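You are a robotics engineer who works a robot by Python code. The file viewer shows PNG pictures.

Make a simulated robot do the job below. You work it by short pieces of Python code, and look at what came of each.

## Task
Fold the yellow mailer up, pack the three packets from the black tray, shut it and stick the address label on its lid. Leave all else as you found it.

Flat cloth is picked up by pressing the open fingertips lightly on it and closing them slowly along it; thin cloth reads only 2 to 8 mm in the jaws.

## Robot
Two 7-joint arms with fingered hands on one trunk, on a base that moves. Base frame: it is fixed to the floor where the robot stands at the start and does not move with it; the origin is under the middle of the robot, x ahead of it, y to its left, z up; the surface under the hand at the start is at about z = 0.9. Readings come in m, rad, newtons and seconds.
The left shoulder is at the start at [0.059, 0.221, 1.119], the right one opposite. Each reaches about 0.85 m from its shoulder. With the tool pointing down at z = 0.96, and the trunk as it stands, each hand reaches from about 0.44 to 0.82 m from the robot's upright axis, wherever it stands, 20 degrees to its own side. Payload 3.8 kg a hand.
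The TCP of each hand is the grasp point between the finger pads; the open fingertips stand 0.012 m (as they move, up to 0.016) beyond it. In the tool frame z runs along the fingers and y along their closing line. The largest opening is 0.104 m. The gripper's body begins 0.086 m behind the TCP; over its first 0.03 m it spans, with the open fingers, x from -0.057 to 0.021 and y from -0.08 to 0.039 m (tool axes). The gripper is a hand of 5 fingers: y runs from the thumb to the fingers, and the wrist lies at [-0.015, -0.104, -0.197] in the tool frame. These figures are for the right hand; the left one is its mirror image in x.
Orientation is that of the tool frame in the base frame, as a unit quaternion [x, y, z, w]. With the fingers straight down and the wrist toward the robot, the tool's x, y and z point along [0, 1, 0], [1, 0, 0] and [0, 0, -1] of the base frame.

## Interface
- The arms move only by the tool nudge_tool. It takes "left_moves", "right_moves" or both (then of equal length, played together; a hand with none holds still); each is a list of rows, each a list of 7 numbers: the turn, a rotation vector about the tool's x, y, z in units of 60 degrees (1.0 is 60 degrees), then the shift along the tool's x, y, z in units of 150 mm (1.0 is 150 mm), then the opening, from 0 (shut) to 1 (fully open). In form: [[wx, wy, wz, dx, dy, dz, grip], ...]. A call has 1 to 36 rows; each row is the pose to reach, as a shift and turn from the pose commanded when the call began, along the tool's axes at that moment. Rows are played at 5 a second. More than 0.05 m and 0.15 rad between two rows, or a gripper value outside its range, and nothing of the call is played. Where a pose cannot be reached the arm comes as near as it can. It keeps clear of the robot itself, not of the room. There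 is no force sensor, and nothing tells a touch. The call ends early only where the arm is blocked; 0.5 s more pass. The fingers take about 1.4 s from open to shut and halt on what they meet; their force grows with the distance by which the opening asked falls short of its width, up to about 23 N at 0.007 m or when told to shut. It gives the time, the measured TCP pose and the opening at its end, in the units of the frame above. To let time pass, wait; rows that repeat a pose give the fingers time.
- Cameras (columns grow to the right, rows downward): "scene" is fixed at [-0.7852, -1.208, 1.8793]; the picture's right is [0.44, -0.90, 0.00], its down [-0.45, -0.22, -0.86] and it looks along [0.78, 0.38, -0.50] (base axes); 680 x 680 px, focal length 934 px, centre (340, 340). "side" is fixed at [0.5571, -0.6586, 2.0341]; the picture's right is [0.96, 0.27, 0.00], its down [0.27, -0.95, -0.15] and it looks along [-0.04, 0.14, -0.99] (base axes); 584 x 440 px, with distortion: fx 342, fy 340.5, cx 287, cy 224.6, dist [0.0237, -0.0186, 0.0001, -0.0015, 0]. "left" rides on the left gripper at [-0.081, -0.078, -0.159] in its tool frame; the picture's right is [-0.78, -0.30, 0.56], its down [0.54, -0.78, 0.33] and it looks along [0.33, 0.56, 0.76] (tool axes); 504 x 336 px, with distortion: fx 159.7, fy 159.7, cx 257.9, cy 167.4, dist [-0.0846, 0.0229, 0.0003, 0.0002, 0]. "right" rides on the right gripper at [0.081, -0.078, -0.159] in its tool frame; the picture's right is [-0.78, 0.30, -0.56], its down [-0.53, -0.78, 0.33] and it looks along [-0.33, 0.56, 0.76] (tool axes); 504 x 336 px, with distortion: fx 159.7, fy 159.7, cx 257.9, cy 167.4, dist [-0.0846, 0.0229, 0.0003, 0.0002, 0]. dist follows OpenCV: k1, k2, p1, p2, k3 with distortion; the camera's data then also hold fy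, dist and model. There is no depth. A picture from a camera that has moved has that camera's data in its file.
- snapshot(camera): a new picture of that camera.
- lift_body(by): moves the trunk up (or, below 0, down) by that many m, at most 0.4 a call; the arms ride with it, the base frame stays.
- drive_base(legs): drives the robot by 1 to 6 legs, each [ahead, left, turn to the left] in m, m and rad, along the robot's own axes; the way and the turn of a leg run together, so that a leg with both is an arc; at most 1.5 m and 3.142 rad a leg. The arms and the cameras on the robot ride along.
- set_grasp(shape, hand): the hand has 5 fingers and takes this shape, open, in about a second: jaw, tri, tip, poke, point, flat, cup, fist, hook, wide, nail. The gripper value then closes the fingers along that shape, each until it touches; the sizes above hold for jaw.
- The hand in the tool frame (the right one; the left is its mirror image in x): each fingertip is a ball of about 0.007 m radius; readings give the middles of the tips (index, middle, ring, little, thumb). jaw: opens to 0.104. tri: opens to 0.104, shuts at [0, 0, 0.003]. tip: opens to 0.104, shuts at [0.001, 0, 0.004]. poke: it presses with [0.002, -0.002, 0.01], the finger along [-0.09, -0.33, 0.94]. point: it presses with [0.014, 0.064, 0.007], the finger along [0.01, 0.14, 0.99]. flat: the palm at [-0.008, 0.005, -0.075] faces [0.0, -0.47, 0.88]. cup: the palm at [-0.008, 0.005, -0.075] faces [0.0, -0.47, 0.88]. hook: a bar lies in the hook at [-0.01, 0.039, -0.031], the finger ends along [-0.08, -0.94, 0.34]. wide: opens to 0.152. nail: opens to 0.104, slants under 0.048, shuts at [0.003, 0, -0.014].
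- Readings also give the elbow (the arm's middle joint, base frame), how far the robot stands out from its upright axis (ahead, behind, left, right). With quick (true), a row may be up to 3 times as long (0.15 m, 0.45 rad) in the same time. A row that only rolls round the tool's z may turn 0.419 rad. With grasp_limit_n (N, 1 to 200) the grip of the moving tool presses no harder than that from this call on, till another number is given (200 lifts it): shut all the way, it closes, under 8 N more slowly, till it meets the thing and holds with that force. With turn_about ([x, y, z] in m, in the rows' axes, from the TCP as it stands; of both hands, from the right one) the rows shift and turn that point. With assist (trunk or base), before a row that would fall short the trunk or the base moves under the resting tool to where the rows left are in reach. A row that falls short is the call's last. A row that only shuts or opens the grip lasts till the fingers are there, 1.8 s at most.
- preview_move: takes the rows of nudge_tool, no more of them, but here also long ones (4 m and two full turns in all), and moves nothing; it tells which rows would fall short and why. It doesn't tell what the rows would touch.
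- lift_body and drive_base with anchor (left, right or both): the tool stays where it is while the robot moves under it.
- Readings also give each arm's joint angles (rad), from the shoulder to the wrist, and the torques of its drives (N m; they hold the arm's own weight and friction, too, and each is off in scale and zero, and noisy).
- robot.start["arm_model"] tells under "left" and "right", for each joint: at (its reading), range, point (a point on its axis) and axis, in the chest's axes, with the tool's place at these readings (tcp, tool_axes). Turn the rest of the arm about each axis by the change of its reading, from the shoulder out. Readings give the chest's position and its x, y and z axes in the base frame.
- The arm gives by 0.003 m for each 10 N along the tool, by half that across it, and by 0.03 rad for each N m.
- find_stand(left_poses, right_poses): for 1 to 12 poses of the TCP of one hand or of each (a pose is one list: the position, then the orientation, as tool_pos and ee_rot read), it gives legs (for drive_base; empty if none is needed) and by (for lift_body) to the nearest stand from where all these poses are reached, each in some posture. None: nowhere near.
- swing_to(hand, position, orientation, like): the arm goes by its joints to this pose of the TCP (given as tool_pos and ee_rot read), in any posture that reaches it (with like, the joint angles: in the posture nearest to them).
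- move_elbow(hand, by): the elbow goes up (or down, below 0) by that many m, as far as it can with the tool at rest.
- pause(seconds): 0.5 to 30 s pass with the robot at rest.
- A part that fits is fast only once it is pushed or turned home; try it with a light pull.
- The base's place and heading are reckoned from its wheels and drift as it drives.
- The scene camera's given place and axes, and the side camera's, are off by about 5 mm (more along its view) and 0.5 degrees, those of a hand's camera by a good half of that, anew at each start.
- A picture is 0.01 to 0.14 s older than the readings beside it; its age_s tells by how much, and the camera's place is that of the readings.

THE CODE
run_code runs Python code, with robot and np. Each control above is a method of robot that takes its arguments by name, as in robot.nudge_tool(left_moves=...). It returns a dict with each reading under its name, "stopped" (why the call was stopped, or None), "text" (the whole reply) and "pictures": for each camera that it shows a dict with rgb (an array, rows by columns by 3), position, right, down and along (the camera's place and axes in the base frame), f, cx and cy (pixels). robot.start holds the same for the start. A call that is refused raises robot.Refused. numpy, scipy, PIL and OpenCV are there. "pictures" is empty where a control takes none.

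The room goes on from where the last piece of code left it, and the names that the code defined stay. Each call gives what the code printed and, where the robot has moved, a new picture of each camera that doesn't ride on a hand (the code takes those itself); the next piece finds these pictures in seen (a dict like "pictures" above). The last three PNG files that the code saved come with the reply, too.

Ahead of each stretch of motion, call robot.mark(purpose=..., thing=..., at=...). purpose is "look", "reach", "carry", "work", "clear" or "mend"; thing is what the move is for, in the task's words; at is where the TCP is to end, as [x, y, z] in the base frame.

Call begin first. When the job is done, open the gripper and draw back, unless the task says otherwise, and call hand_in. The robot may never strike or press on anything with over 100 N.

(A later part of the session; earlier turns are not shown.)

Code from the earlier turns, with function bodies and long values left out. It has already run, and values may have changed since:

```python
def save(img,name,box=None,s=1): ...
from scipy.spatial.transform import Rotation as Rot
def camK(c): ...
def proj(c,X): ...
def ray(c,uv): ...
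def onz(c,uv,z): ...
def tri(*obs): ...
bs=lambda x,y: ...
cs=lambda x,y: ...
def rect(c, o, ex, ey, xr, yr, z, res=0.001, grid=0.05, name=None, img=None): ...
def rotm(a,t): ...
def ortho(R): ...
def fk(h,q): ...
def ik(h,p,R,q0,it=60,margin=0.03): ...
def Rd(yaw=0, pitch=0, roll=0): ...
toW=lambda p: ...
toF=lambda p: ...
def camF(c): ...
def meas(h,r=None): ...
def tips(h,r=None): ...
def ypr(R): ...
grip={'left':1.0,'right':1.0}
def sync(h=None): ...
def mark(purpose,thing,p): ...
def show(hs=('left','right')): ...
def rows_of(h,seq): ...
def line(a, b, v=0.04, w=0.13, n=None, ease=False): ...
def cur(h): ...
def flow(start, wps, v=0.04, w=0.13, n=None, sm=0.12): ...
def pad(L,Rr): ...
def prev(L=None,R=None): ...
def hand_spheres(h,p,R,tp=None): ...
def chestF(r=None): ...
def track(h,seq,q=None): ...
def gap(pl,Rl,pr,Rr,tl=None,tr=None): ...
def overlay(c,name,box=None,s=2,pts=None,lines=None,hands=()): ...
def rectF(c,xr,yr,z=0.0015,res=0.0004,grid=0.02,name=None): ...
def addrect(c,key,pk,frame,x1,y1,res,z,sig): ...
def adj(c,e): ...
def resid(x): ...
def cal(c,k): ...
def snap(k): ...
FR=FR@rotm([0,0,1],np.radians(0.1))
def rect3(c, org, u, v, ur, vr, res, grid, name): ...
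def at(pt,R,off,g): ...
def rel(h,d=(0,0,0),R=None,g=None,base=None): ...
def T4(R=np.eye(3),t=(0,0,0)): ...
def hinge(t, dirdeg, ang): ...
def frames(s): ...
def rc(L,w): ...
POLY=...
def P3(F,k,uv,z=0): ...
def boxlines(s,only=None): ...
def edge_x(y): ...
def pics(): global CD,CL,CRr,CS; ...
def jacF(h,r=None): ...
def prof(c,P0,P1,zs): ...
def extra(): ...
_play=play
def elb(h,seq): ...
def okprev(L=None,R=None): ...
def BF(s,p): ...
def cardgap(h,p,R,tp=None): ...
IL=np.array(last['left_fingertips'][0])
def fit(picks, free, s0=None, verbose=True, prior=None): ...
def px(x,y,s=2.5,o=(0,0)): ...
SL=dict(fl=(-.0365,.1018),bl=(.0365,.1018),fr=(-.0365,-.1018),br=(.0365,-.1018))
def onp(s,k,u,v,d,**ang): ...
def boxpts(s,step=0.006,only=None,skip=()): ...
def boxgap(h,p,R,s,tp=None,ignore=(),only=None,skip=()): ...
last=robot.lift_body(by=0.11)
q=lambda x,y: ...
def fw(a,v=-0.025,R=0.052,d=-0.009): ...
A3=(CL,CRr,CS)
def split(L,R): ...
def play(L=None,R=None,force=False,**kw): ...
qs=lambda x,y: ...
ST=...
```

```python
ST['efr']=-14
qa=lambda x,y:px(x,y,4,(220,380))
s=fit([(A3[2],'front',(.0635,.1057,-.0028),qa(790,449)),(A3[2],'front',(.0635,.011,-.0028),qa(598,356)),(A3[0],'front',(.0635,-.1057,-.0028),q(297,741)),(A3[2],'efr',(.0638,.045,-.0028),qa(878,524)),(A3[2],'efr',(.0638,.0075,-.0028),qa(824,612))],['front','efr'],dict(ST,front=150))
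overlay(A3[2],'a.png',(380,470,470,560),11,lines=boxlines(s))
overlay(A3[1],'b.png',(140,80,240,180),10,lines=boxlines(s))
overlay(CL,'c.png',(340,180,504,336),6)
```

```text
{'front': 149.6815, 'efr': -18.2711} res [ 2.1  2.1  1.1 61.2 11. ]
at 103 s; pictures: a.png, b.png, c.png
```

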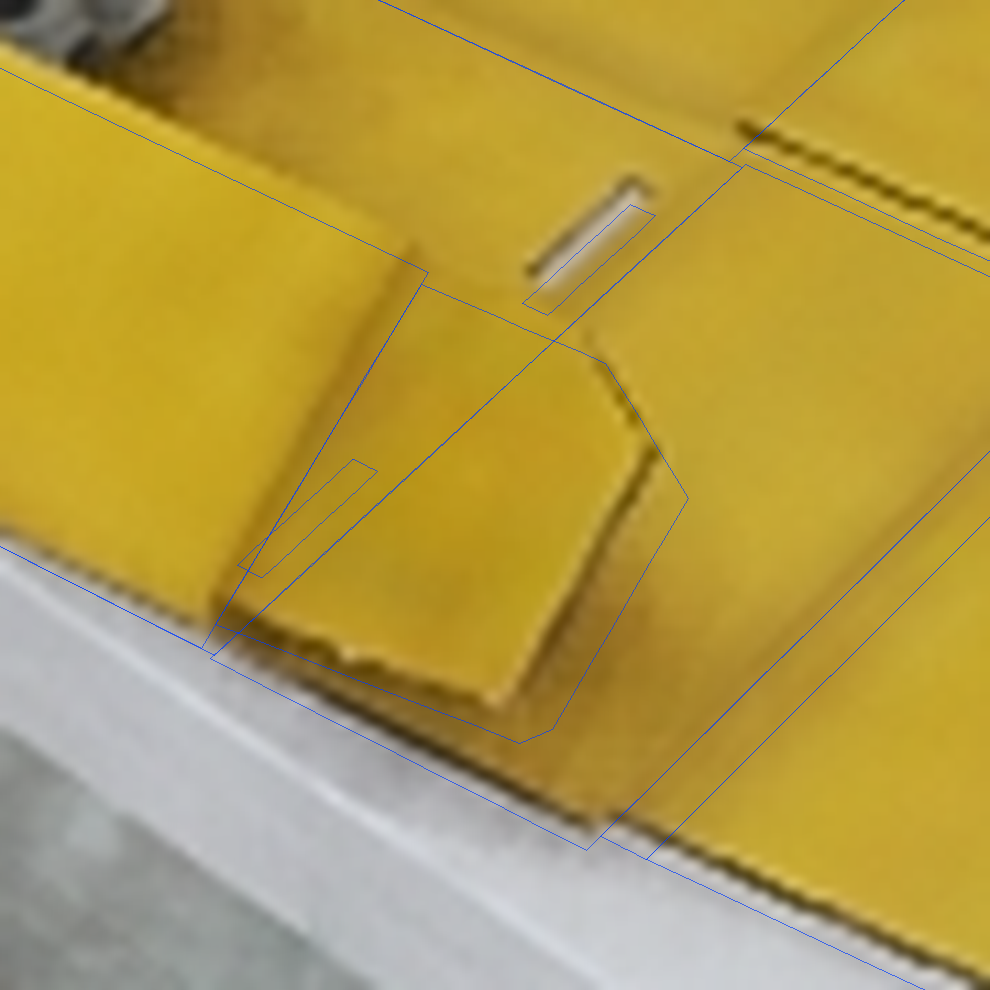

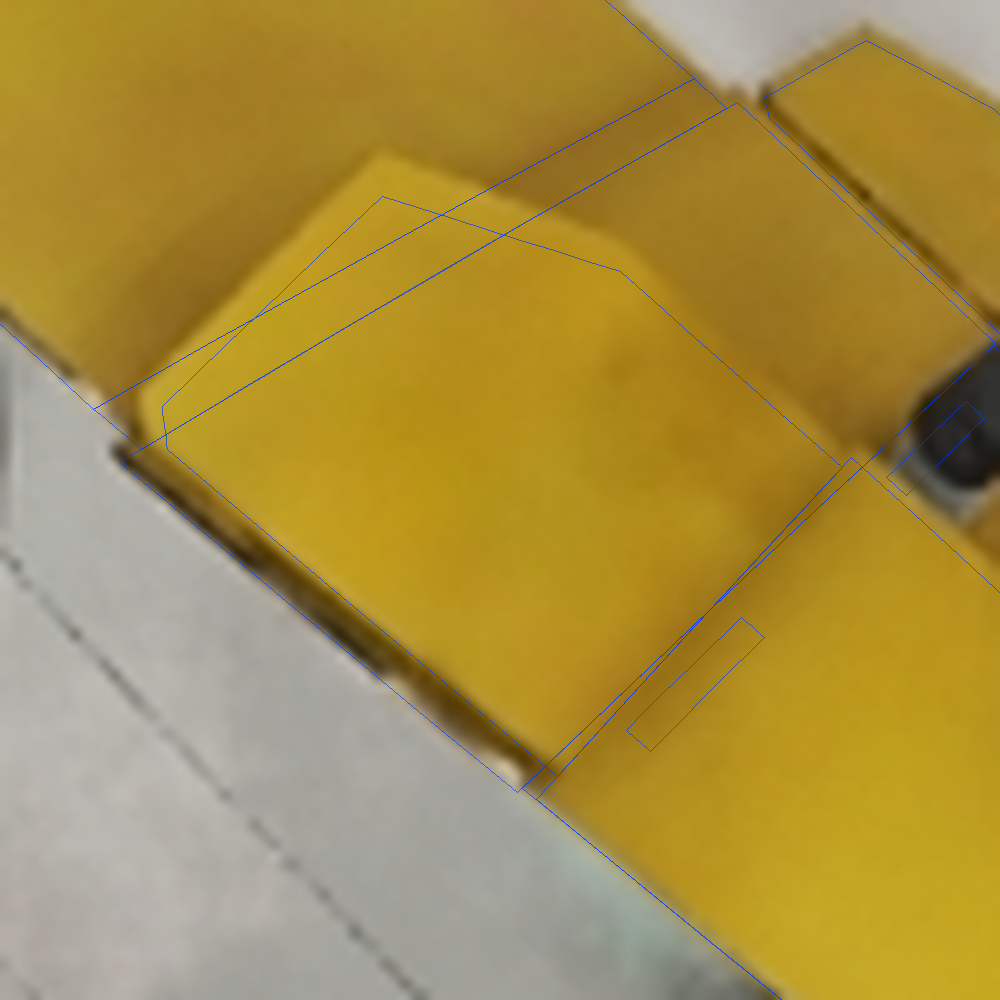

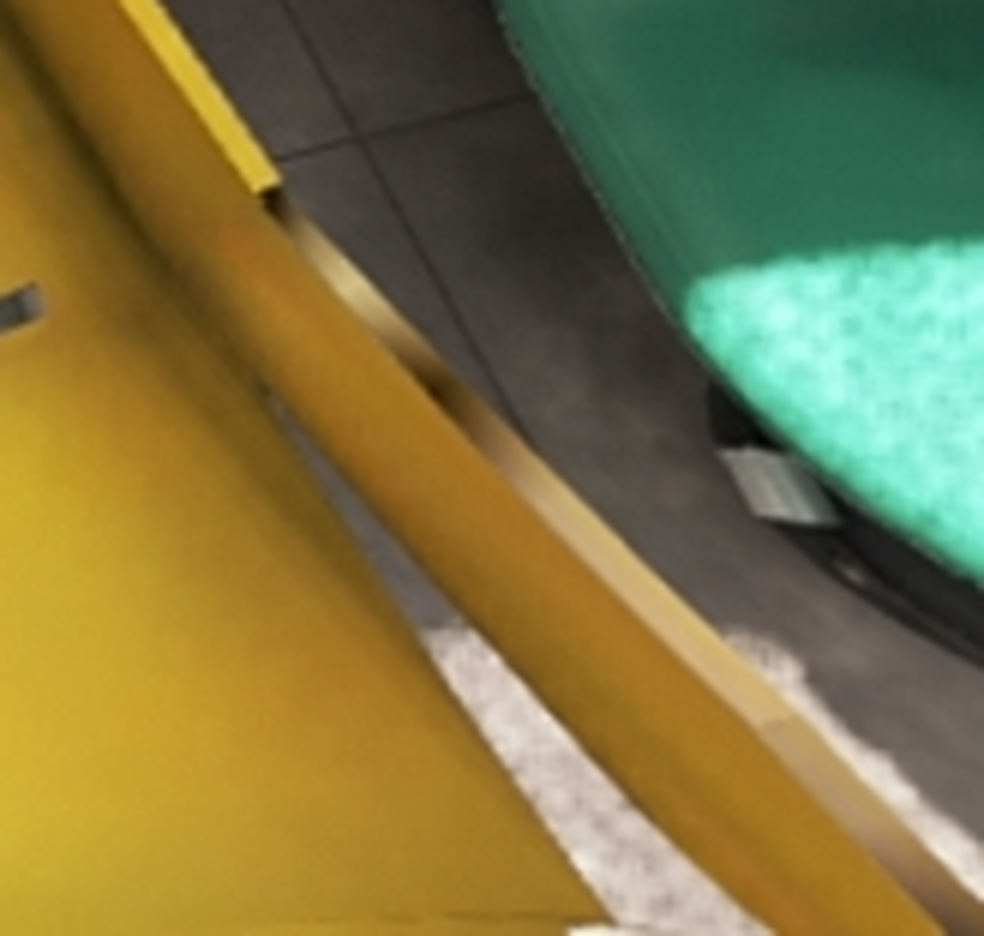

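```python
def robF():
    x,y,h=last['robot x, y, heading'];p=toF([x,y,0]);return p[0],p[1],np.degrees(h-np.arctan2(FR[1,0],FR[0,0]))
print(robF(),chestF()[0],chestF()[1][2,0],last['trunk travel left (down, up)'])
def chest_at(dx=0,dy=0,dth=0,dz=0):
    cp,cr=chestF();rx,ry,rh=robF();z=cp[2]+dz
    off=lambda z:np.interp(z,[0.03,0.225,0.326,0.48],[0.075,0.0214,-0.008,-0.02]);pit=lambda z:np.interp(z,[0.03,0.225,0.326,0.48],[22,9.9,3.9,0])
    Rz=rotm([0,0,1],np.radians(rh+dth))
    return np.array([rx+dx,ry+dy,z])+Rz@[off(z)-off(cp[2])+(cp[0]-rx),0,0],Rz@rotm([0,1,0],np.radians(pit(z)-pit(cp[2]))+np.arcsin(-cr[2,0]))
def reach(h,poses,ch,q=None):
    cp,cr=ch;q=np.array(last[h+'_joint angles']) if q is None else q;out=[]
    p0,R0_=meas(h);prevp=(cp+cr@fk(h,q)[0],cr@fk(h,q)[1],1)
    for p,R,g in poses:
        for pp,RR,_ in line(prevp,(p,R,1),v=0.06,w=0.25):q,e=ik(h,cr.T@(pp-cp),cr.T@RR,q,it=25,margin=0.02)
        prevp=(p,R,1);out.append('%s q4 %.2f q5 %.2f q6 %.2f q7 %.2f el %s'%('ok ' if e<1.5e-3 else 'BAD%.3f'%e,q[3],q[4],q[5],q[6],(cp+cr@fk(h,q)[2][3]).round(2)))
    return out
FT=np.array([0.015,0.1,-0.025])
for name,ch,s in[('stay,yaw-22',chest_at(),dict(ST,x=-0.135,y=0.0,yaw=-22)),('stay,low,yaw-15',chest_at(dz=-0.08),dict(ST,x=-0.135,y=0.0,yaw=-15)),('fwd',chest_at(dx=0.1,dz=-0.05),dict(ST,x=-0.143,y=0.0,yaw=0))]:
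    print(name);y=s['yaw']
    Rp=[at(BF(s,(0.115,-0.2,0.03)),Rd(y+90,3),FT,1),at(BF(s,(0.115,-0.075,0.03)),Rd(y+90,3),FT,1),at(BF(s,(0.078,-0.075,0.052)),Rd(y+90,0),FT,1),at(BF(s,(0.03,-0.075,0.033)),Rd(y+90,-5,0),FT,1)]
    print('\n'.join(reach('right',Rp,ch)))
    Lp=[(BF(s,(-0.073,-0.06,0.045)),Rd(y,7),0),(BF(s,(-0.05,-0.06,0.16)),Rd(y,-5),0),at(BF(s,(-0.01,-0.075,0.01)),Rd(y,12),IL,1)]
    print('\n'.join(reach('left',Lp,ch)))
```

```text
(np.float64(-0.7090695753450329), np.float64(-0.005095385656463426), np.float64(-0.2998332530963649)) [-0.7287 -0.0037  0.3478] -0.048322758157534174 [-0.32, 0.137]
stay,yaw-22
ok  q4 0.79 q5 1.84 q6 -1.25 q7 -1.37 el [-0.48 -0.4   0.24]
ok  q4 0.61 q5 1.76 q6 -1.16 q7 -1.27 el [-0.43 -0.33  0.25]
ok  q4 1.03 q5 1.69 q6 -1.14 q7 -0.99 el [-0.46 -0.38  0.25]
ok  q4 1.31 q5 1.59 q6 -1.11 q7 -0.78 el [-0.48 -0.4   0.25]
ok  q4 1.89 q5 0.26 q6 -1.34 q7 0.60 el [-0.51  0.29  0.12]
ok  q4 1.68 q5 0.52 q6 -1.73 q7 0.51 el [-0.44  0.23  0.19]
ok  q4 1.85 q5 0.12 q6 -1.15 q7 0.67 el [-0.54  0.29  0.11]
stay,low,yaw-15
ok  q4 0.57 q5 1.73 q6 -1.49 q7 -1.45 el [-0.42 -0.37  0.2 ]
ok  q4 0.55 q5 1.68 q6 -1.37 q7 -1.30 el [-0.4  -0.31  0.2 ]
ok  q4 0.98 q5 1.66 q6 -1.38 q7 -1.04 el [-0.42 -0.36  0.19]
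ok  q4 1.30 q5 1.60 q6 -1.36 q7 -0.84 el [-0.45 -0.4   0.18]
ok  q4 1.98 q5 0.27 q6 -1.63 q7 0.75 el [-0.46  0.27  0.06]
ok  q4 1.67 q5 0.51 q6 -1.94 q7 0.64 el [-0.4   0.21  0.15]
ok  q4 1.98 q5 0.12 q6 -1.46 q7 0.81 el [-0.48  0.28  0.04]
fwd
ok  q4 0.37 q5 1.80 q6 -1.60 q7 -1.74 el [-0.32 -0.34  0.23]
ok  q4 0.80 q5 1.79 q6 -1.42 q7 -1.40 el [-0.32 -0.34  0.21]
ok  q4 1.15 q5 1.77 q6 -1.40 q7 -1.20 el [-0.35 -0.38  0.21]
ok  q4 1.45 q5 1.71 q6 -1.36 q7 -1.04 el [-0.37 -0.42  0.2 ]
ok  q4 2.12 q5 -0.11 q6 -1.90 q7 1.02 el [-0.41  0.23  0.06]
ok  q4 1.93 q5 0.81 q6 -1.98 q7 1.35 el [-0.3   0.25  0.22]
ok  q4 2.06 q5 0.23 q6 -1.75 q7 1.62 el [-0.32  0.27  0.16]
at 103 s; pictures: none, as the robot has not moved
```

```python
sync('right')
S2=dict(ST,x=-0.128,y=-0.01,yaw=-22)
Y=ST['yaw'];RLp=Rd(Y,90-ST['front']);pin=onp(ST,'front',0.04,0.069,-0.0012)
Lp=(pin,RLp,0.4)
b0=cur('left')
Ls=flow(b0,[rel('left',(0,0,0.05),g=0.8),(BF(ST,(-0.02,0.0,0.095)),Rd(Y-45,2),0.6),(pin+[-0.005,0,0.055],RLp,0.45),Lp],sm=0.06)
Rw_=at(BF(S2,(0.115,-0.25,0.11)),Rd(S2['yaw']+90,3),FT,1)
Rs=flow(cur('right'),[rel('right',(0,-0.1,0.07),R=Rd(35,18)),Rw_],n=len(Ls))
print(len(Ls),elb('left',Ls),elb('right',Rs),min(gap(a[0],a[1],b[0],b[1]) for a,b in zip(Ls,Rs)))
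def tipsg(h,g):
    t=np.array(robot.start[h+'_fingertips']);t[:4,1]=0.007+0.052*g;t[4,1]=-0.008-0.052*g;return t
print([boxgap('left',a[0],a[1],ST,tipsg('left',a[2]),skip=['base'])[0] for a in Ls]);print([boxgap('right',a[0],a[1],ST)[0] for a in Rs])
mark('reach','front wall of the yellow mailer',pin)
play(Ls,Rs);last=robot.set_grasp(shape='flat',hand='right');grip['right']=1.0;show();pics();print(last['right_fingertips'],toF(last['left_elbow']))
overlay(CL,'a.png',None,2.5,lines=boxlines(ST));overlay(CRr,'b.png',None,2.5,lines=boxlines(ST))
```

```text
16 ('ikerr 0.0002', 'elbow', array([-0.473,  0.176,  0.152]), 'q4', np.float64(1.13), np.float64(1.7), 'q6', np.float64(-1.77)) ('ikerr 0.0002', 'elbow', array([-0.653, -0.395,  0.11 ]), 'q4', np.float64(0.82), np.float64(2.41), 'q6', np.float64(-1.49)) (0.1117, (7, 15))
[0.0078, 0.0369, 0.0529, 0.0598, 0.049, 0.0407, 0.0339, 0.0281, 0.0222, 0.0186, 0.0193, 0.0232, 0.0287, 0.0247, 0.0204, 0.0194]
[0.024, 0.0265, 0.032, 0.0431, 0.0512, 0.0512, 0.0436, 0.0355, 0.0343, 0.0452, 0.0601, 0.0804, 0.0818, 0.0894, 0.0973, 0.1006]
left p [-0.2085 -0.0992  0.0414] ypr [13.7  6.4  0.1] w 0.042 err [-0.9 -0.8  0.8] [ 0.11  0.17 -0.21]
   index [-0.1799 -0.0987  0.0402] thumb [-0.2355 -0.1052  0.0355] q [ 0.91 -0.02 -1.16  1.48  0.03 -1.7   1.33] tau [13.29, -4.73, 4.98, 4.94, -0.78, 0.14, 0.0]
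right p [-0.1406 -0.3825  0.0788] ypr [67.6  3.   0.2] w 0.0 err [-2.5 -0.6 -1. ] [ 0.13  0.21 -0.42]
   index [-0.1154 -0.2919  0.1061] thumb [-0.1636 -0.3193  0.1265] q [ 1.08  0.82 -0.69  0.87  1.67 -1.49 -1.31] tau [15.73, 4.72, 5.67, 3.06, 0.92, 0.32, 0.02]
t 107.9 stopped None
[[0.0114, 0.0946, -0.0223], [-0.0108, 0.0998, -0.0133], [-0.0316, 0.0904, -0.0163], [-0.0553, 0.068, -0.0287], [0.0456, 0.0521, -0.0448]] [-0.4562  0.1818  0.1649]
at 108 s; pictures: scene, side, a.png, b.png
```

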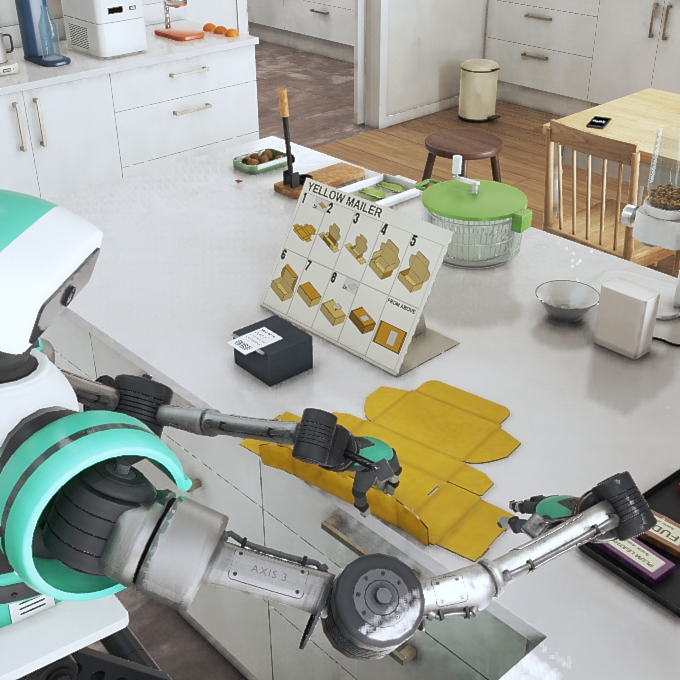

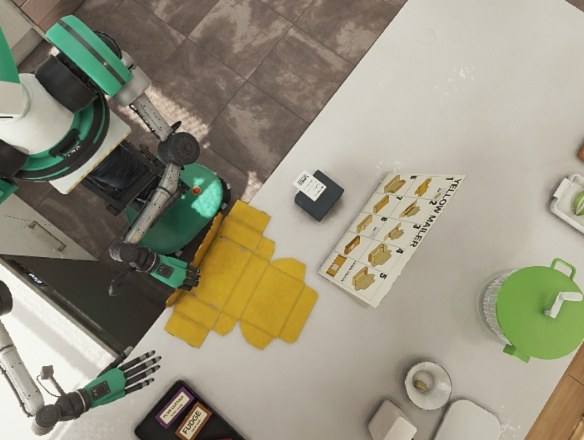

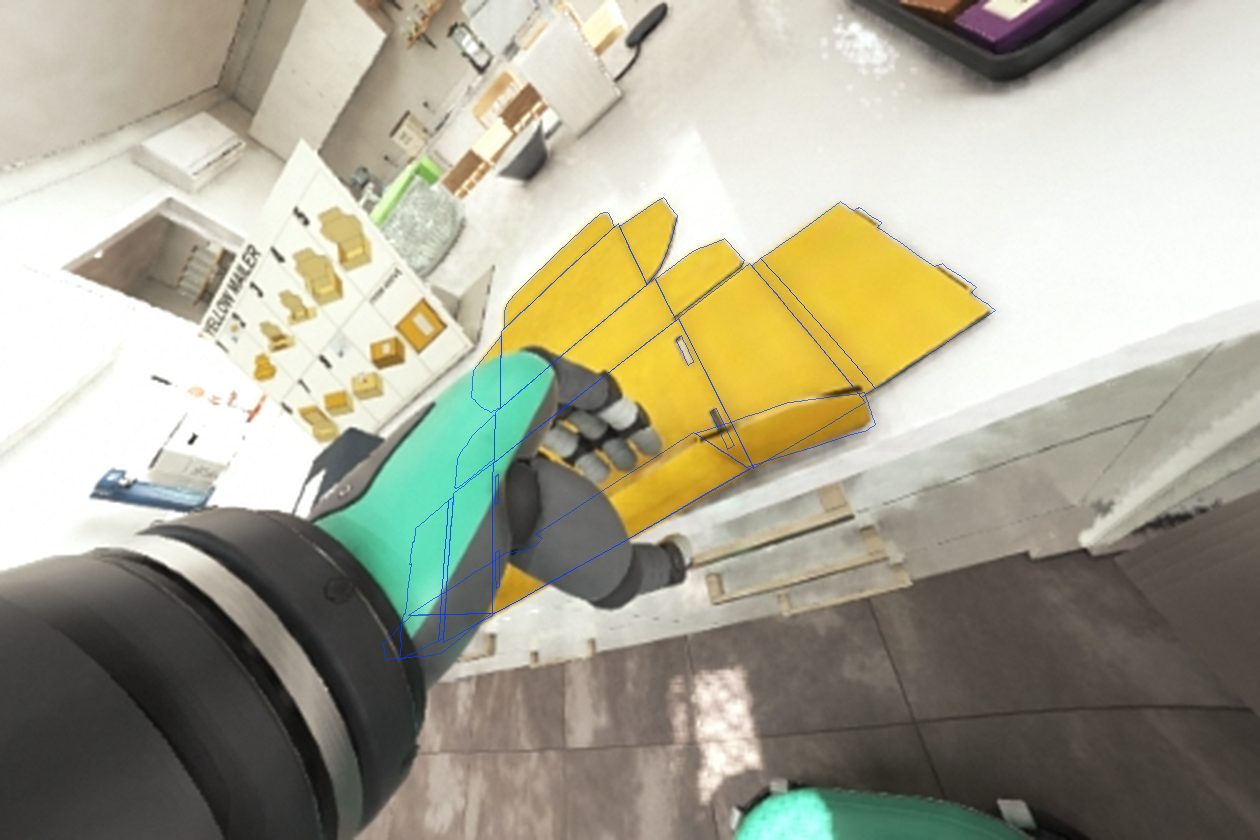

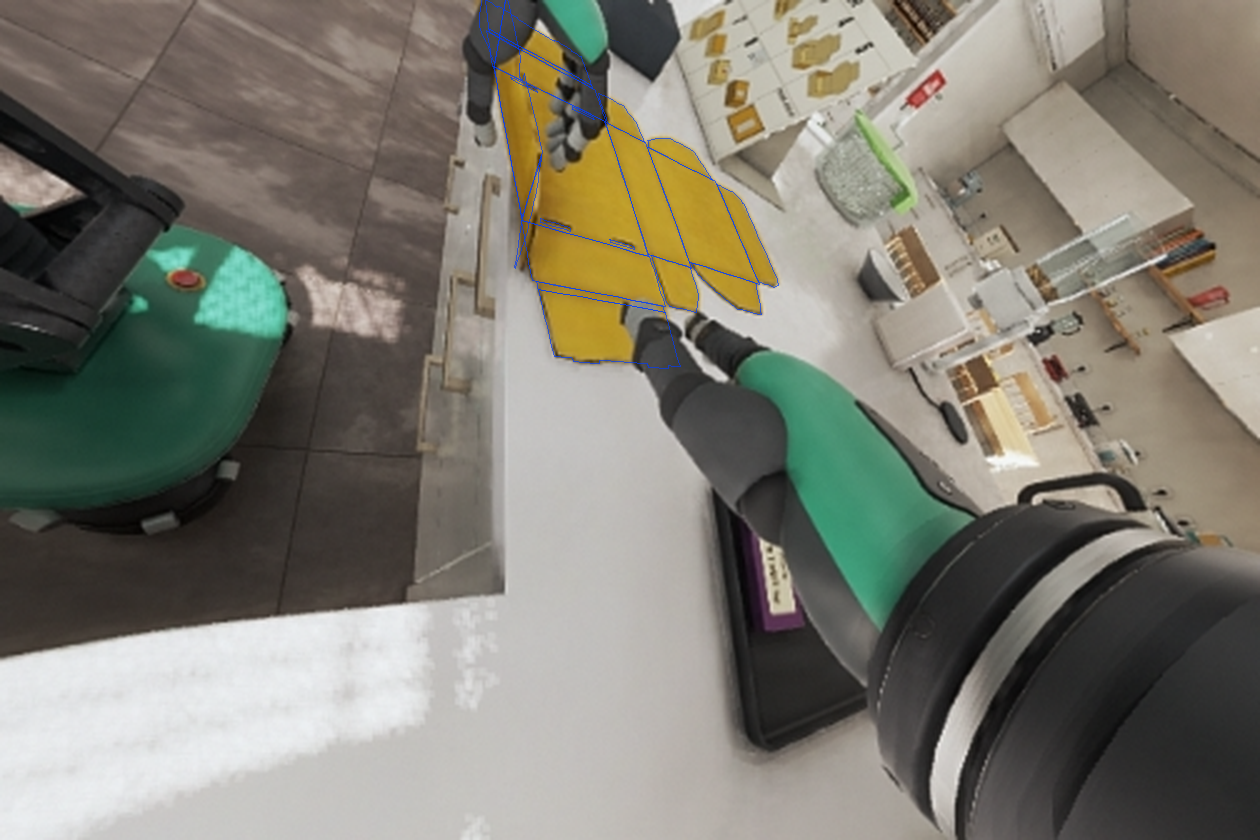

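```python
tfl=np.array(last['right_fingertips']);TF=tfl[4].copy()
def bw(s,a,R=0.052,y=-0.088,d=-0.0105,pit=22,dy=85,roll=0):
    return at(onp(s,'back',R,y,d,back=a),Rd(s['yaw']+dy,pit,roll),TF,1.0)
for yw,x0,dz in[(-22,-0.128,0),(-28,-0.135,0),(-28,-0.135,-0.05),(-32,-0.135,0)]:
    s=dict(ST,x=x0,y=-0.0,yaw=yw);ch=chest_at(dz=dz);print(yw,x0,dz)
    Rp=[at(BF(s,(0.112,-0.22,0.02)),Rd(yw+85,24),TF,1),at(BF(s,(0.112,-0.088,0.02)),Rd(yw+85,24),TF,1),bw(s,50),bw(s,90),bw(s,150)]
    print('\n'.join(reach('right',Rp,ch)))
    Lp=[(BF(s,(-0.045,-0.069,0.16)),Rd(yw,-10),0),at(BF(s,(-0.01,-0.09,0.01)),Rd(yw,12),IL,1)]
    print('\n'.join(reach('left',Lp,ch)))
    print('support',[round(BF(s,p)[0]-edge_x(BF(s,p)[1]),3) for p in[(-0.0685,-0.108,0),(-0.01,-0.09,0),(-0.01,-0.056,0),(-0.127,-0.084,0)]],'far left corner',BF(s,(0.065,0.24,0)),'lid corner',BF(s,(0.24,-0.15,0)),BF(s,(0.325,-0.09,0)))
```

```text
-22 -0.128 0
BAD0.019 q4 0.05 q5 1.84 q6 -1.31 q7 -1.87 el [-0.43 -0.32  0.25]
BAD0.033 q4 0.35 q5 1.79 q6 -1.08 q7 -1.63 el [-0.43 -0.28  0.21]
BAD0.023 q4 0.05 q5 1.78 q6 -1.12 q7 -1.73 el [-0.41 -0.26  0.26]
BAD0.011 q4 0.05 q5 1.78 q6 -1.16 q7 -1.71 el [-0.41 -0.26  0.26]
BAD0.041 q4 0.05 q5 1.78 q6 -1.21 q7 -1.74 el [-0.41 -0.26  0.25]
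ok  q4 1.54 q5 0.68 q6 -1.71 q7 0.57 el [-0.42  0.23  0.22]
ok  q4 1.82 q5 0.14 q6 -1.14 q7 0.81 el [-0.51  0.3   0.13]
support [np.float64(-0.026), np.float64(0.035), np.float64(0.051), np.float64(-0.067)] far left corner [0.0222 0.1982 0.    ] lid corner [ 0.0383 -0.229   0.    ] [ 0.1396 -0.2052  0.    ]
-28 -0.135 0
ok  q4 0.82 q5 1.91 q6 -1.09 q7 -1.52 el [-0.51 -0.39  0.18]
ok  q4 0.54 q5 1.81 q6 -0.97 q7 -1.51 el [-0.45 -0.31  0.19]
ok  q4 0.68 q5 1.76 q6 -0.96 q7 -1.38 el [-0.46 -0.33  0.19]
ok  q4 1.02 q5 1.72 q6 -0.89 q7 -1.16 el [-0.49 -0.36  0.18]
ok  q4 1.28 q5 1.67 q6 -0.78 q7 -1.04 el [-0.53 -0.38  0.16]
ok  q4 1.60 q5 0.74 q6 -1.70 q7 0.49 el [-0.42  0.25  0.22]
ok  q4 1.88 q5 0.23 q6 -1.08 q7 0.68 el [-0.52  0.32  0.13]
support [np.float64(-0.039), np.float64(0.02), np.float64(0.039), np.float64(-0.074)] far left corner [0.0351 0.1814 0.    ] lid corner [ 0.0065 -0.2451  0.    ] [ 0.1097 -0.232   0.    ]
-28 -0.135 -0.05
ok  q4 1.07 q5 1.90 q6 -1.07 q7 -1.34 el [-0.53 -0.42  0.13]
ok  q4 0.89 q5 1.75 q6 -0.95 q7 -1.25 el [-0.46 -0.35  0.13]
ok  q4 0.96 q5 1.72 q6 -0.96 q7 -1.16 el [-0.47 -0.36  0.14]
ok  q4 1.21 q5 1.68 q6 -0.91 q7 -0.99 el [-0.49 -0.38  0.14]
ok  q4 1.45 q5 1.62 q6 -0.81 q7 -0.87 el [-0.52 -0.4   0.12]
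ok  q4 1.62 q5 0.75 q6 -1.82 q7 0.49 el [-0.4   0.24  0.18]
ok  q4 2.00 q5 0.28 q6 -1.23 q7 0.65 el [-0.5   0.32  0.08]
support [np.float64(-0.039), np.float64(0.02), np.float64(0.039), np.float64(-0.074)] far left corner [0.0351 0.1814 0.    ] lid corner [ 0.0065 -0.2451  0.    ] [ 0.1097 -0.232   0.    ]
-32 -0.135 0
ok  q4 1.06 q5 1.92 q6 -0.96 q7 -1.40 el [-0.55 -0.41  0.17]
ok  q4 0.82 q5 1.78 q6 -0.86 q7 -1.34 el [-0.48 -0.34  0.17]
ok  q4 0.91 q5 1.73 q6 -0.86 q7 -1.22 el [-0.49 -0.35  0.18]
ok  q4 1.18 q5 1.68 q6 -0.79 q7 -1.03 el [-0.51 -0.38  0.17]
ok  q4 1.39 q5 1.60 q6 -0.68 q7 -0.90 el [-0.54 -0.4   0.16]
ok  q4 1.62 q5 0.78 q6 -1.68 q7 0.43 el [-0.42  0.26  0.22]
ok  q4 1.90 q5 0.30 q6 -1.03 q7 0.58 el [-0.53  0.33  0.13]
support [np.float64(-0.042), np.float64(0.016), np.float64(0.036), np.float64(-0.074)] far left corner [0.0473 0.1691 0.    ] lid corner [-0.011  -0.2544  0.    ] [ 0.0929 -0.2485  0.    ]
at 108 s; pictures: none, as the robot has not moved
```

```python
pics()
show('lr') if False else None
print(ST)
save(CD['rgb'],'side.png',None,2) if False else None
```

```text
{'x': np.float64(-0.1522326273444491), 'y': np.float64(-0.01349887844557264), 'yaw': np.float64(13.933828260724109), 'z': 0.001, 'tilt': 0, 'front': np.float64(83.43563049867525), 'back': 0, 'lid': 0, 'tuck': 0, 'dl': 0, 'dr': 0, 'efl': np.float64(-8.772152697127943), 'efr': -14, 'ebl': 0, 'ebr': 0, 'sl': 0, 'sr': 0, 'rl': 0, 'rr': 0, 'il': 0, 'ir': 0}
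at 108 s; pictures: none, as the robot has not moved
```

```python
print(POLY)
show()
overlay(CS,'a.png',None,1.5,lines=boxlines(ST))
overlay(CD,'b.png',None,2,lines=boxlines(ST))
overlay(CL,'c.png',None,2,lines=boxlines(ST))
```

```text
{'base': array([[-0.0685, -0.108 ],
       [ 0.0685, -0.108 ],
       [ 0.0685,  0.108 ],
       [-0.0685,  0.108 ]]), 'front': array([[ 0.    , -0.1057],
       [ 0.0635, -0.1057],
       [ 0.0635, -0.011 ],
       [ 0.056 , -0.008 ],
       [ 0.0535,  0.    ],
       [ 0.056 ,  0.008 ],
       [ 0.0635,  0.011 ],
       [ 0.0635,  0.1057],
       [ 0.    ,  0.1057]]), 'back': array([[ 0.    , -0.1057],
       [ 0.064 , -0.1057],
       [ 0.064 ,  0.1057],
       [ 0.    ,  0.1057]]), 'efl': array([[0.    , 0.004 ],
       [0.06  , 0.004 ],
       [0.0638, 0.0075],
       [0.0638, 0.045 ],
       [0.038 , 0.0595],
       [0.    , 0.0615]]), 'efr': array([[ 0.    , -0.004 ],
       [ 0.06  , -0.004 ],
       [ 0.0638, -0.0075],
       [ 0.0638, -0.045 ],
       [ 0.038 , -0.0595],
       [ 0.    , -0.0615]]), 'ebl': array([[ 0.    , -0.004 ],
       [ 0.06  , -0.004 ],
       [ 0.0638, -0.0075],
       [ 0.0638, -0.045 ],
       [ 0.038 , -0.0595],
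       [ 0.    , -0.0615]]), 'ebr': array([[0.    , 0.004 ],
       [0.06  , 0.004 ],
       [0.0638, 0.0075],
       [0.0638, 0.045 ],
       [0.038 , 0.0595],
       [0.    , 0.0615]]), 'lid': array([[ 0.   , -0.097],
       [ 0.134, -0.097],
       [ 0.134,  0.097],
       [ 0.   ,  0.097]]), 'tuck': array([[ 0.   , -0.092],
       [ 0.039, -0.092],
       [ 0.052, -0.086],
       [ 0.057, -0.074],
       [ 0.057,  0.074],
       [ 0.052,  0.086],
       [ 0.039,  0.092],
       [ 0.   ,  0.092]]), 'dl': array([[ 0.   , -0.001],
       [ 0.016, -0.006],
       [ 0.035, -0.029],
       [ 0.054, -0.06 ],
       [ 0.054, -0.108],
       [ 0.   , -0.126]]), 'dr': array([[0.   , 0.001],
       [0.016, 0.006],
       [0.035, 0.029],
       [0.054, 0.06 ],
       [0.054, 0.108],
       [0.   , 0.126]]), 'sl': array([[ 0.    , -0.0695],
       [ 0.0632, -0.0695],
       [ 0.0632,  0.0695],
       [ 0.    ,  0.0695]]), 'sr': array([[ 0.    , -0.0695],
       [ 0.0632, -0.0695],
       [ 0.0632,  0.0695],
       [ 0.    ,  0.0695]]), 'rl': array([[ 0.    , -0.066 ],
       [ 0.0075, -0.066 ],
       [ 0.0075,  0.066 ],
       [ 0.    ,  0.066 ]]), 'rr': array([[ 0.    , -0.066 ],
       [ 0.0075, -0.066 ],
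       [ 0.0075,  0.066 ],
       [ 0.    ,  0.066 ]]), 'il': array([[ 0.    , -0.066 ],
       [ 0.0603, -0.0635],
       [ 0.0603, -0.049 ],
       [ 0.0635, -0.048 ],
       [ 0.0635, -0.025 ],
       [ 0.0603, -0.024 ],
       [ 0.0603,  0.024 ],
       [ 0.0635,  0.025 ],
       [ 0.0635,  0.048 ],
       [ 0.0603,  0.049 ],
       [ 0.0603,  0.0635],
       [ 0.    ,  0.066 ]]), 'ir': array([[ 0.    , -0.066 ],
       [ 0.0603, -0.0635],
       [ 0.0603, -0.049 ],
       [ 0.0635, -0.048 ],
       [ 0.0635, -0.025 ],
       [ 0.0603, -0.024 ],
       [ 0.0603,  0.024 ],
       [ 0.0635,  0.025 ],
       [ 0.0635,  0.048 ],
       [ 0.0603,  0.049 ],
       [ 0.0603,  0.0635],
       [ 0.    ,  0.066 ]])}
left p [-0.2085 -0.0992  0.0414] ypr [13.7  6.4  0.1] w 0.042 err [-0.9 -0.8  0.8] [ 0.11  0.17 -0.21]
   index [-0.1799 -0.0987  0.0402] thumb [-0.2355 -0.1052  0.0355] q [ 0.91 -0.02 -1.16  1.48  0.03 -1.7   1.33] tau [13.29, -4.73, 4.98, 4.94, -0.78, 0.14, 0.0]
right p [-0.1406 -0.3825  0.0788] ypr [67.6  3.   0.2] w 0.0 err [-2.5 -0.6 -1. ] [ 0.13  0.21 -0.42]
   index [-0.1154 -0.2919  0.1061] thumb [-0.1636 -0.3193  0.1265] q [ 1.08  0.82 -0.69  0.87  1.67 -1.49 -1.31] tau [15.73, 4.72, 5.67, 3.06, 0.92, 0.32, 0.02]
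t 107.9 stopped None
at 108 s; pictures: a.png, b.png, c.png
```

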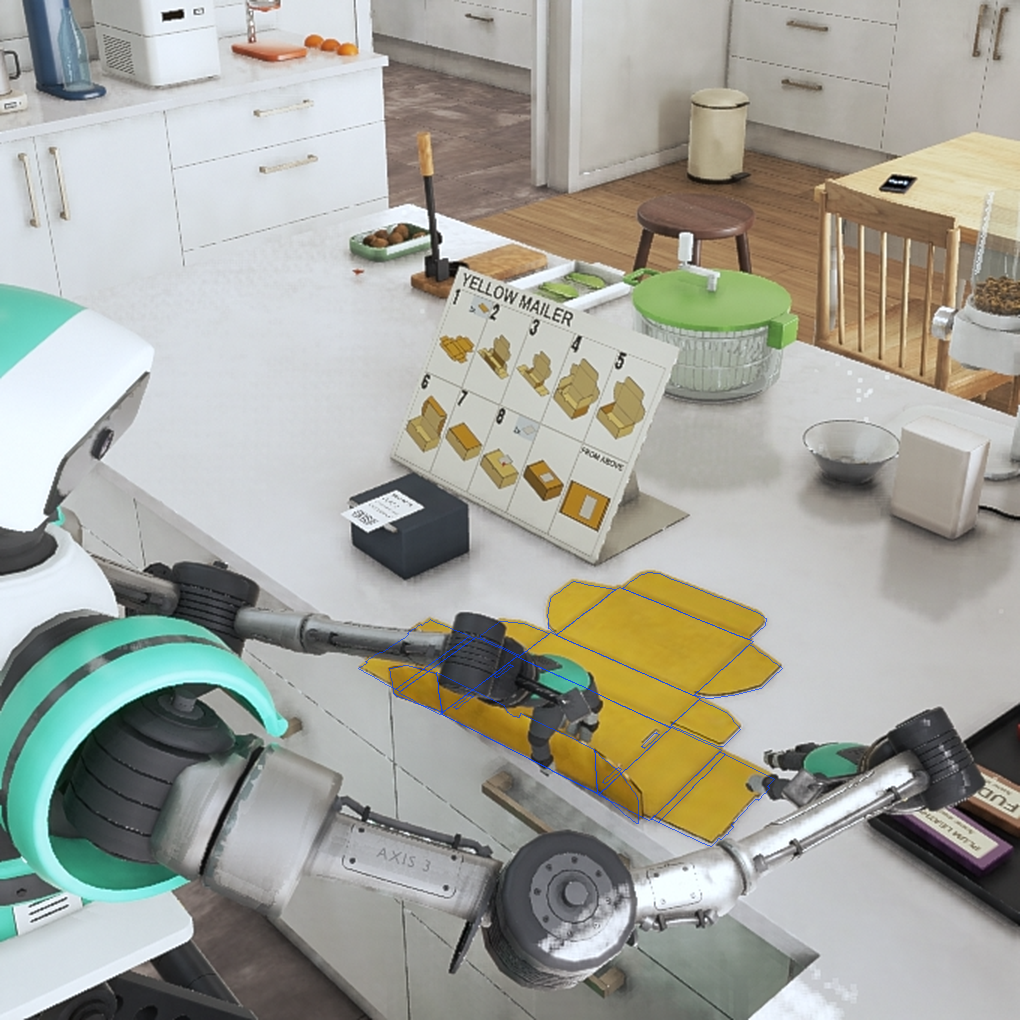

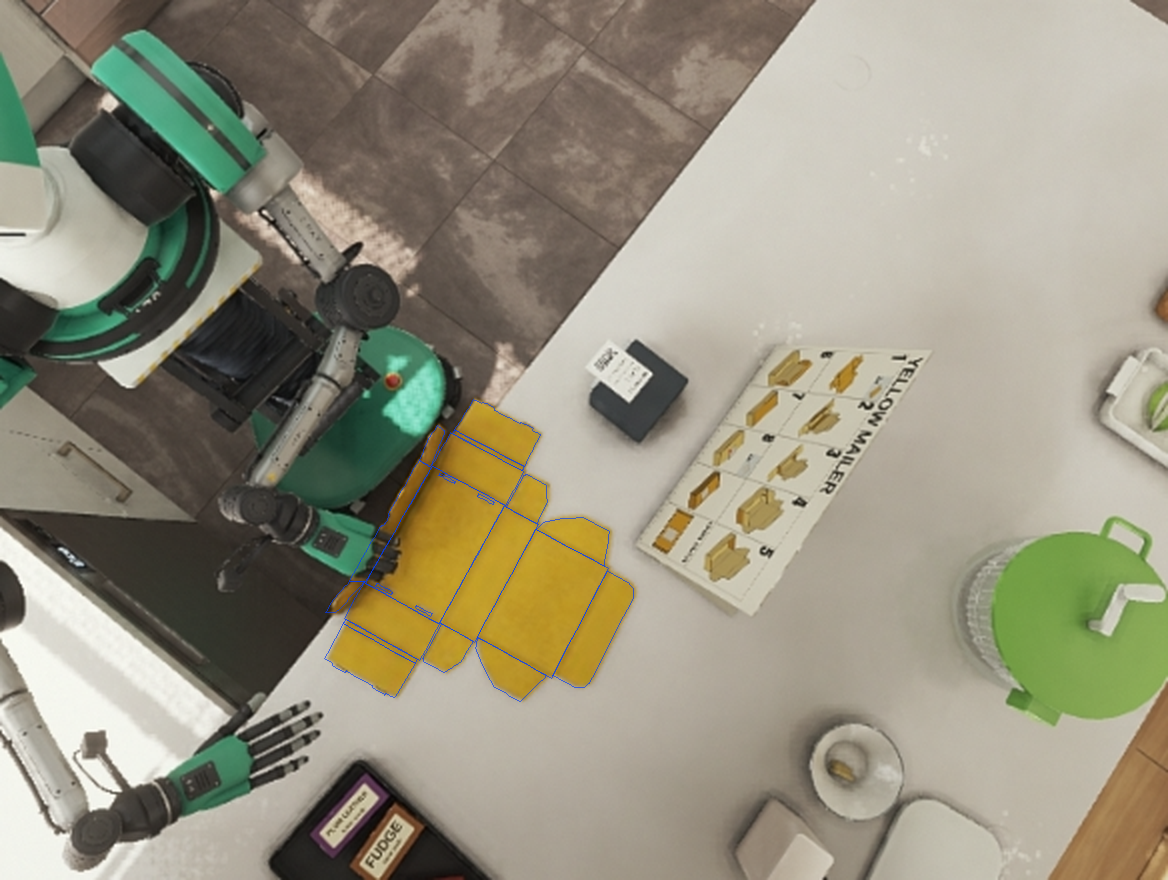

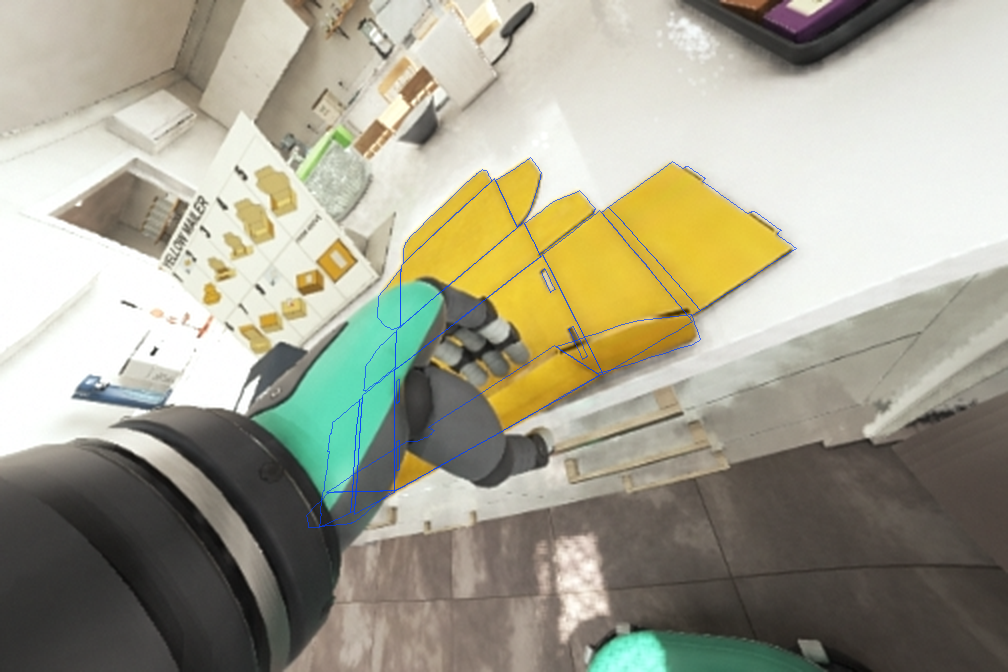

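```python
S2=dict(ST,x=-0.09,y=0.0,yaw=-30)
def hold(s,h='left',y=-0.08,g=0.5,pit=0,z=0.010,dx=0.0):
    t=tipsg(h,g); R=Rd(s['yaw'],pit,0)
    p=BF(s,(-0.0785+dx,y,0))-R@t[4]
    zi=(R@t[1])[2]; p[2]=z-zi
    return (p,R,g)
for dx in (0.04,0.06,0.08):
    ch=chest_at(dx,0,0,0)
    print('dx',dx)
    ent=[at(BF(S2,(0.112,y,0.02)),Rd(S2['yaw']+85,22,0),TF,1) for y in(-0.22,-0.088)]
    for r in reach('right',ent+[bw(S2,a) for a in(45,90,150)],ch):print('  R',r)
    ears=[(BF(S2,(-0.03,-0.17,0.035)),Rd(S2['yaw']-22,5,20),1),(BF(S2,(0.027,-0.145,0.035)),Rd(S2['yaw'],5,20),1),(BF(S2,(0,-0.065,0.035)),Rd(S2['yaw'],5,10),1)]
    for r in reach('right',ears,ch):print('  Re',r)
    sd=[(BF(S2,(-0.05,-0.25,-0.02)),Rd(S2['yaw']+90,55,0),1),(BF(S2,(-0.01,-0.11,0.10)),Rd(S2['yaw']+90,35,0),1),(BF(S2,(-0.01,-0.104,0.02)),Rd(S2['yaw']+90,0,0),1)]
    for r in reach('right',sd,ch):print('  Rs',r)
    for r in reach('left',[cur('left'),rel('left',(0,0,0.11),base=hold(S2)),hold(S2),hold(S2,y=0.04)],ch):print('  L',r)
```

```text
dx 0.04
  R ok  q4 0.94 q5 1.88 q6 -1.03 q7 -1.42 el [-0.49 -0.4   0.17]
  R ok  q4 0.66 q5 1.76 q6 -0.92 q7 -1.39 el [-0.42 -0.32  0.19]
  R ok  q4 0.71 q5 1.75 q6 -0.93 q7 -1.35 el [-0.42 -0.33  0.19]
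  R ok  q4 1.07 q5 1.70 q6 -0.86 q7 -1.11 el [-0.46 -0.36  0.17]
  R ok  q4 1.31 q5 1.64 q6 -0.74 q7 -0.98 el [-0.49 -0.39  0.16]
  Re ok  q4 2.07 q5 -0.14 q6 -1.82 q7 1.80 el [-0.52 -0.34  0.11]
  Re ok  q4 1.95 q5 0.14 q6 -1.40 q7 1.49 el [-0.51 -0.38  0.14]
  Re ok  q4 1.68 q5 0.04 q6 -1.62 q7 1.44 el [-0.45 -0.29  0.14]
  Rs ok  q4 1.59 q5 2.47 q6 -0.97 q7 -1.93 el [-0.67 -0.41  0.12]
  Rs ok  q4 1.79 q5 1.88 q6 -0.53 q7 -0.88 el [-0.52 -0.45  0.2 ]
  Rs ok  q4 1.59 q5 1.36 q6 -0.93 q7 -0.31 el [-0.44 -0.4   0.23]
  L ok  q4 1.63 q5 -0.00 q6 -1.79 q7 1.38 el [-0.43  0.19  0.15]
  L ok  q4 1.76 q5 0.66 q6 -1.46 q7 0.55 el [-0.4   0.28  0.2 ]
  L ok  q4 1.67 q5 0.53 q6 -1.23 q7 0.55 el [-0.43  0.29  0.16]
  L ok  q4 1.56 q5 0.75 q6 -1.10 q7 0.30 el [-0.44  0.34  0.18]
dx 0.06
  R ok  q4 1.07 q5 1.90 q6 -0.99 q7 -1.39 el [-0.49 -0.42  0.17]
  R ok  q4 0.87 q5 1.75 q6 -0.89 q7 -1.29 el [-0.43 -0.35  0.17]
  R ok  q4 0.90 q5 1.75 q6 -0.89 q7 -1.26 el [-0.43 -0.35  0.17]
  R ok  q4 1.20 q5 1.69 q6 -0.82 q7 -1.06 el [-0.45 -0.38  0.17]
  R ok  q4 1.42 q5 1.63 q6 -0.71 q7 -0.94 el [-0.48 -0.4   0.16]
  Re ok  q4 2.14 q5 -0.16 q6 -1.85 q7 1.81 el [-0.51 -0.35  0.11]
  Re ok  q4 2.02 q5 0.13 q6 -1.43 q7 1.52 el [-0.5  -0.39  0.14]
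  Re ok  q4 1.76 q5 0.02 q6 -1.66 q7 1.46 el [-0.44 -0.3   0.14]
  Rs ok  q4 1.65 q5 2.50 q6 -0.96 q7 -1.96 el [-0.66 -0.41  0.12]
  Rs ok  q4 1.87 q5 1.89 q6 -0.48 q7 -0.86 el [-0.51 -0.46  0.21]
  Rs ok  q4 1.68 q5 1.33 q6 -0.92 q7 -0.25 el [-0.43 -0.41  0.23]
  L ok  q4 1.69 q5 -0.02 q6 -1.83 q7 1.40 el [-0.41  0.2   0.15]
  L ok  q4 1.84 q5 0.65 q6 -1.50 q7 0.59 el [-0.39  0.29  0.19]
  L ok  q4 1.75 q5 0.51 q6 -1.26 q7 0.59 el [-0.42  0.3   0.16]
  L ok  q4 1.66 q5 0.73 q6 -1.12 q7 0.35 el [-0.43  0.35  0.18]
dx 0.08
  R ok  q4 1.19 q5 1.93 q6 -0.95 q7 -1.36 el [-0.49 -0.43  0.17]
  R ok  q4 1.02 q5 1.75 q6 -0.85 q7 -1.23 el [-0.43 -0.37  0.16]
  R ok  q4 1.05 q5 1.74 q6 -0.85 q7 -1.19 el [-0.43 -0.37  0.17]
  R ok  q4 1.31 q5 1.68 q6 -0.79 q7 -1.01 el [-0.45 -0.4   0.17]
  R ok  q4 1.51 q5 1.61 q6 -0.68 q7 -0.89 el [-0.48 -0.41  0.16]
  Re ok  q4 2.20 q5 -0.19 q6 -1.88 q7 1.83 el [-0.5  -0.35  0.11]
  Re ok  q4 2.10 q5 0.11 q6 -1.45 q7 1.54 el [-0.49 -0.39  0.14]
  Re ok  q4 1.84 q5 0.00 q6 -1.69 q7 1.47 el [-0.42 -0.3   0.13]
  Rs ok  q4 1.71 q5 2.53 q6 -0.95 q7 -1.99 el [-0.66 -0.42  0.13]
  Rs ok  q4 1.95 q5 1.90 q6 -0.43 q7 -0.84 el [-0.5  -0.47  0.22]
  Rs ok  q4 1.77 q5 1.30 q6 -0.91 q7 -0.20 el [-0.42 -0.42  0.24]
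  L ok  q4 1.75 q5 -0.04 q6 -1.88 q7 1.42 el [-0.4   0.2   0.14]
  L ok  q4 1.92 q5 0.63 q6 -1.53 q7 0.63 el [-0.37  0.29  0.19]
  L ok  q4 1.83 q5 0.48 q6 -1.29 q7 0.63 el [-0.4   0.3   0.15]
  L ok  q4 1.74 q5 0.71 q6 -1.13 q7 0.40 el [-0.42  0.36  0.18]
at 108 s; pictures: none, as the robot has not moved
```

```python
mark('reach','yellow mailer front wall',cur('left')[0])
last=robot.drive_base(legs=[[0.05,0,0]],anchor='left')
print(last['stopped'],robF(),chestF()[0])
sync();show()
print(pin)
pics()
overlay(CL,'c.png',None,2,lines=boxlines(ST))
```

```text
None (np.float64(-0.6602223299929739), np.float64(-0.0011664390399065165), np.float64(-0.013354355530952999)) [-0.6719 -0.0025  0.3481]
left p [-0.2076 -0.0981  0.0421] ypr [13.7  6.3  0.2] w 0.042 err [0. 0. 0.] [0. 0. 0.]
   index [-0.179  -0.0977  0.0408] thumb [-0.2346 -0.1042  0.0362] q [ 0.84  0.01 -1.21  1.66 -0.02 -1.82  1.37] tau [12.02, -5.35, 5.25, 4.78, -0.83, 0.12, -0.09]
right p [-0.0897 -0.3839  0.0784] ypr [67.5  3.1  0.4] w 0.0 err [0. 0. 0.] [0. 0. 0.]
   index [-0.0655 -0.2947  0.1045] thumb [-0.1066 -0.3177  0.1285] q [ 1.08  0.82 -0.69  0.87  1.67 -1.49 -1.31] tau [15.82, 4.51, 5.51, 3.0, 0.86, 0.18, 0.06]
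t 109.5 stopped None
[-0.2077 -0.0984  0.0406]
at 109 s; pictures: scene, side, c.png
```

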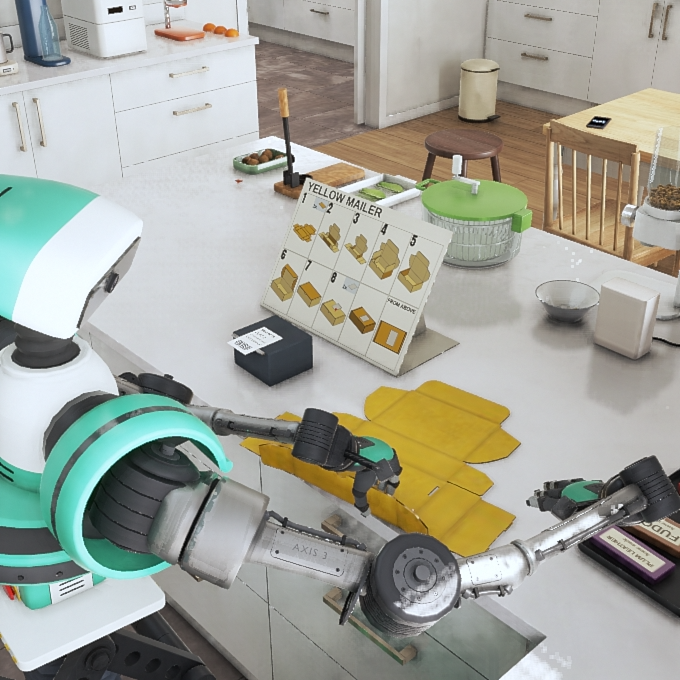

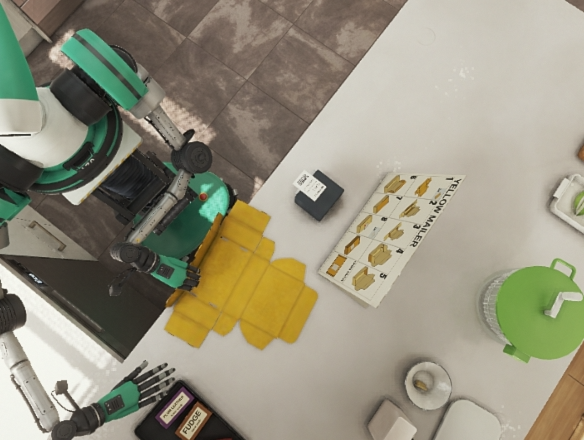

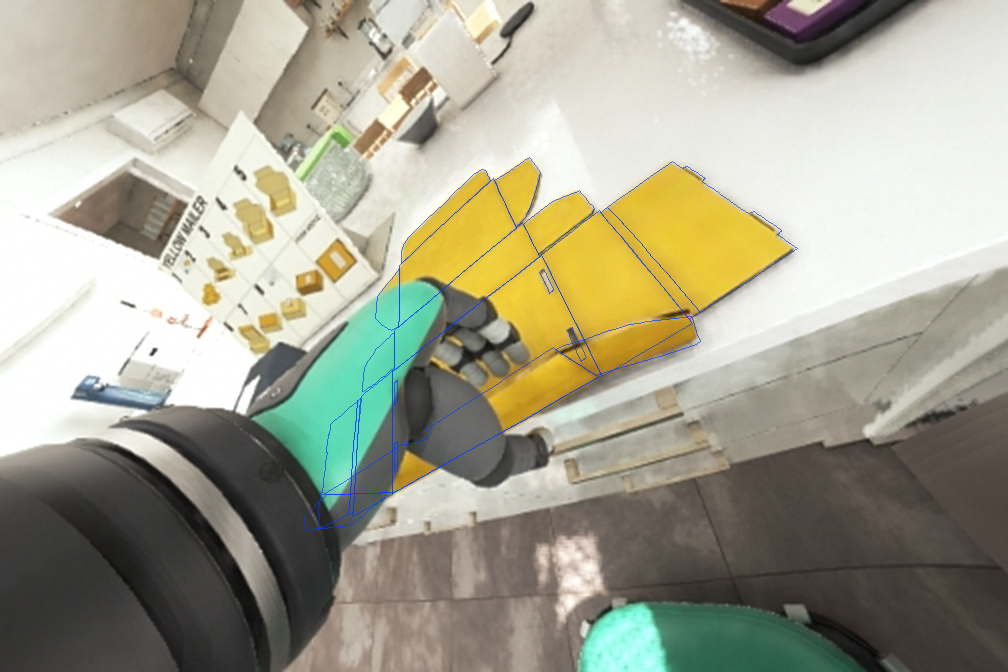

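```python
S2=dict(ST,x=-0.09,y=-0.012,yaw=-30)
im=rectF(CD,(-0.32,0.34),(-0.56,0.5),z=0.02,res=0.001,grid=0.05,name='a.png')
for nm,p in [('thumb pre',(0.112,-0.25,0)),('little pre',(0.215,-0.23,0)),('sideL corner',(0.0635,0.24,0)),('dustR',(0.24,-0.151,0))]:
    print(nm,BF(S2,p))
```

```text
thumb pre [-0.118  -0.2845  0.    ]
little pre [-0.0188 -0.3187  0.    ]
sideL corner [0.085  0.1641 0.    ]
dustR [ 0.0423 -0.2628  0.    ]
at 109 s; pictures: a.png
```

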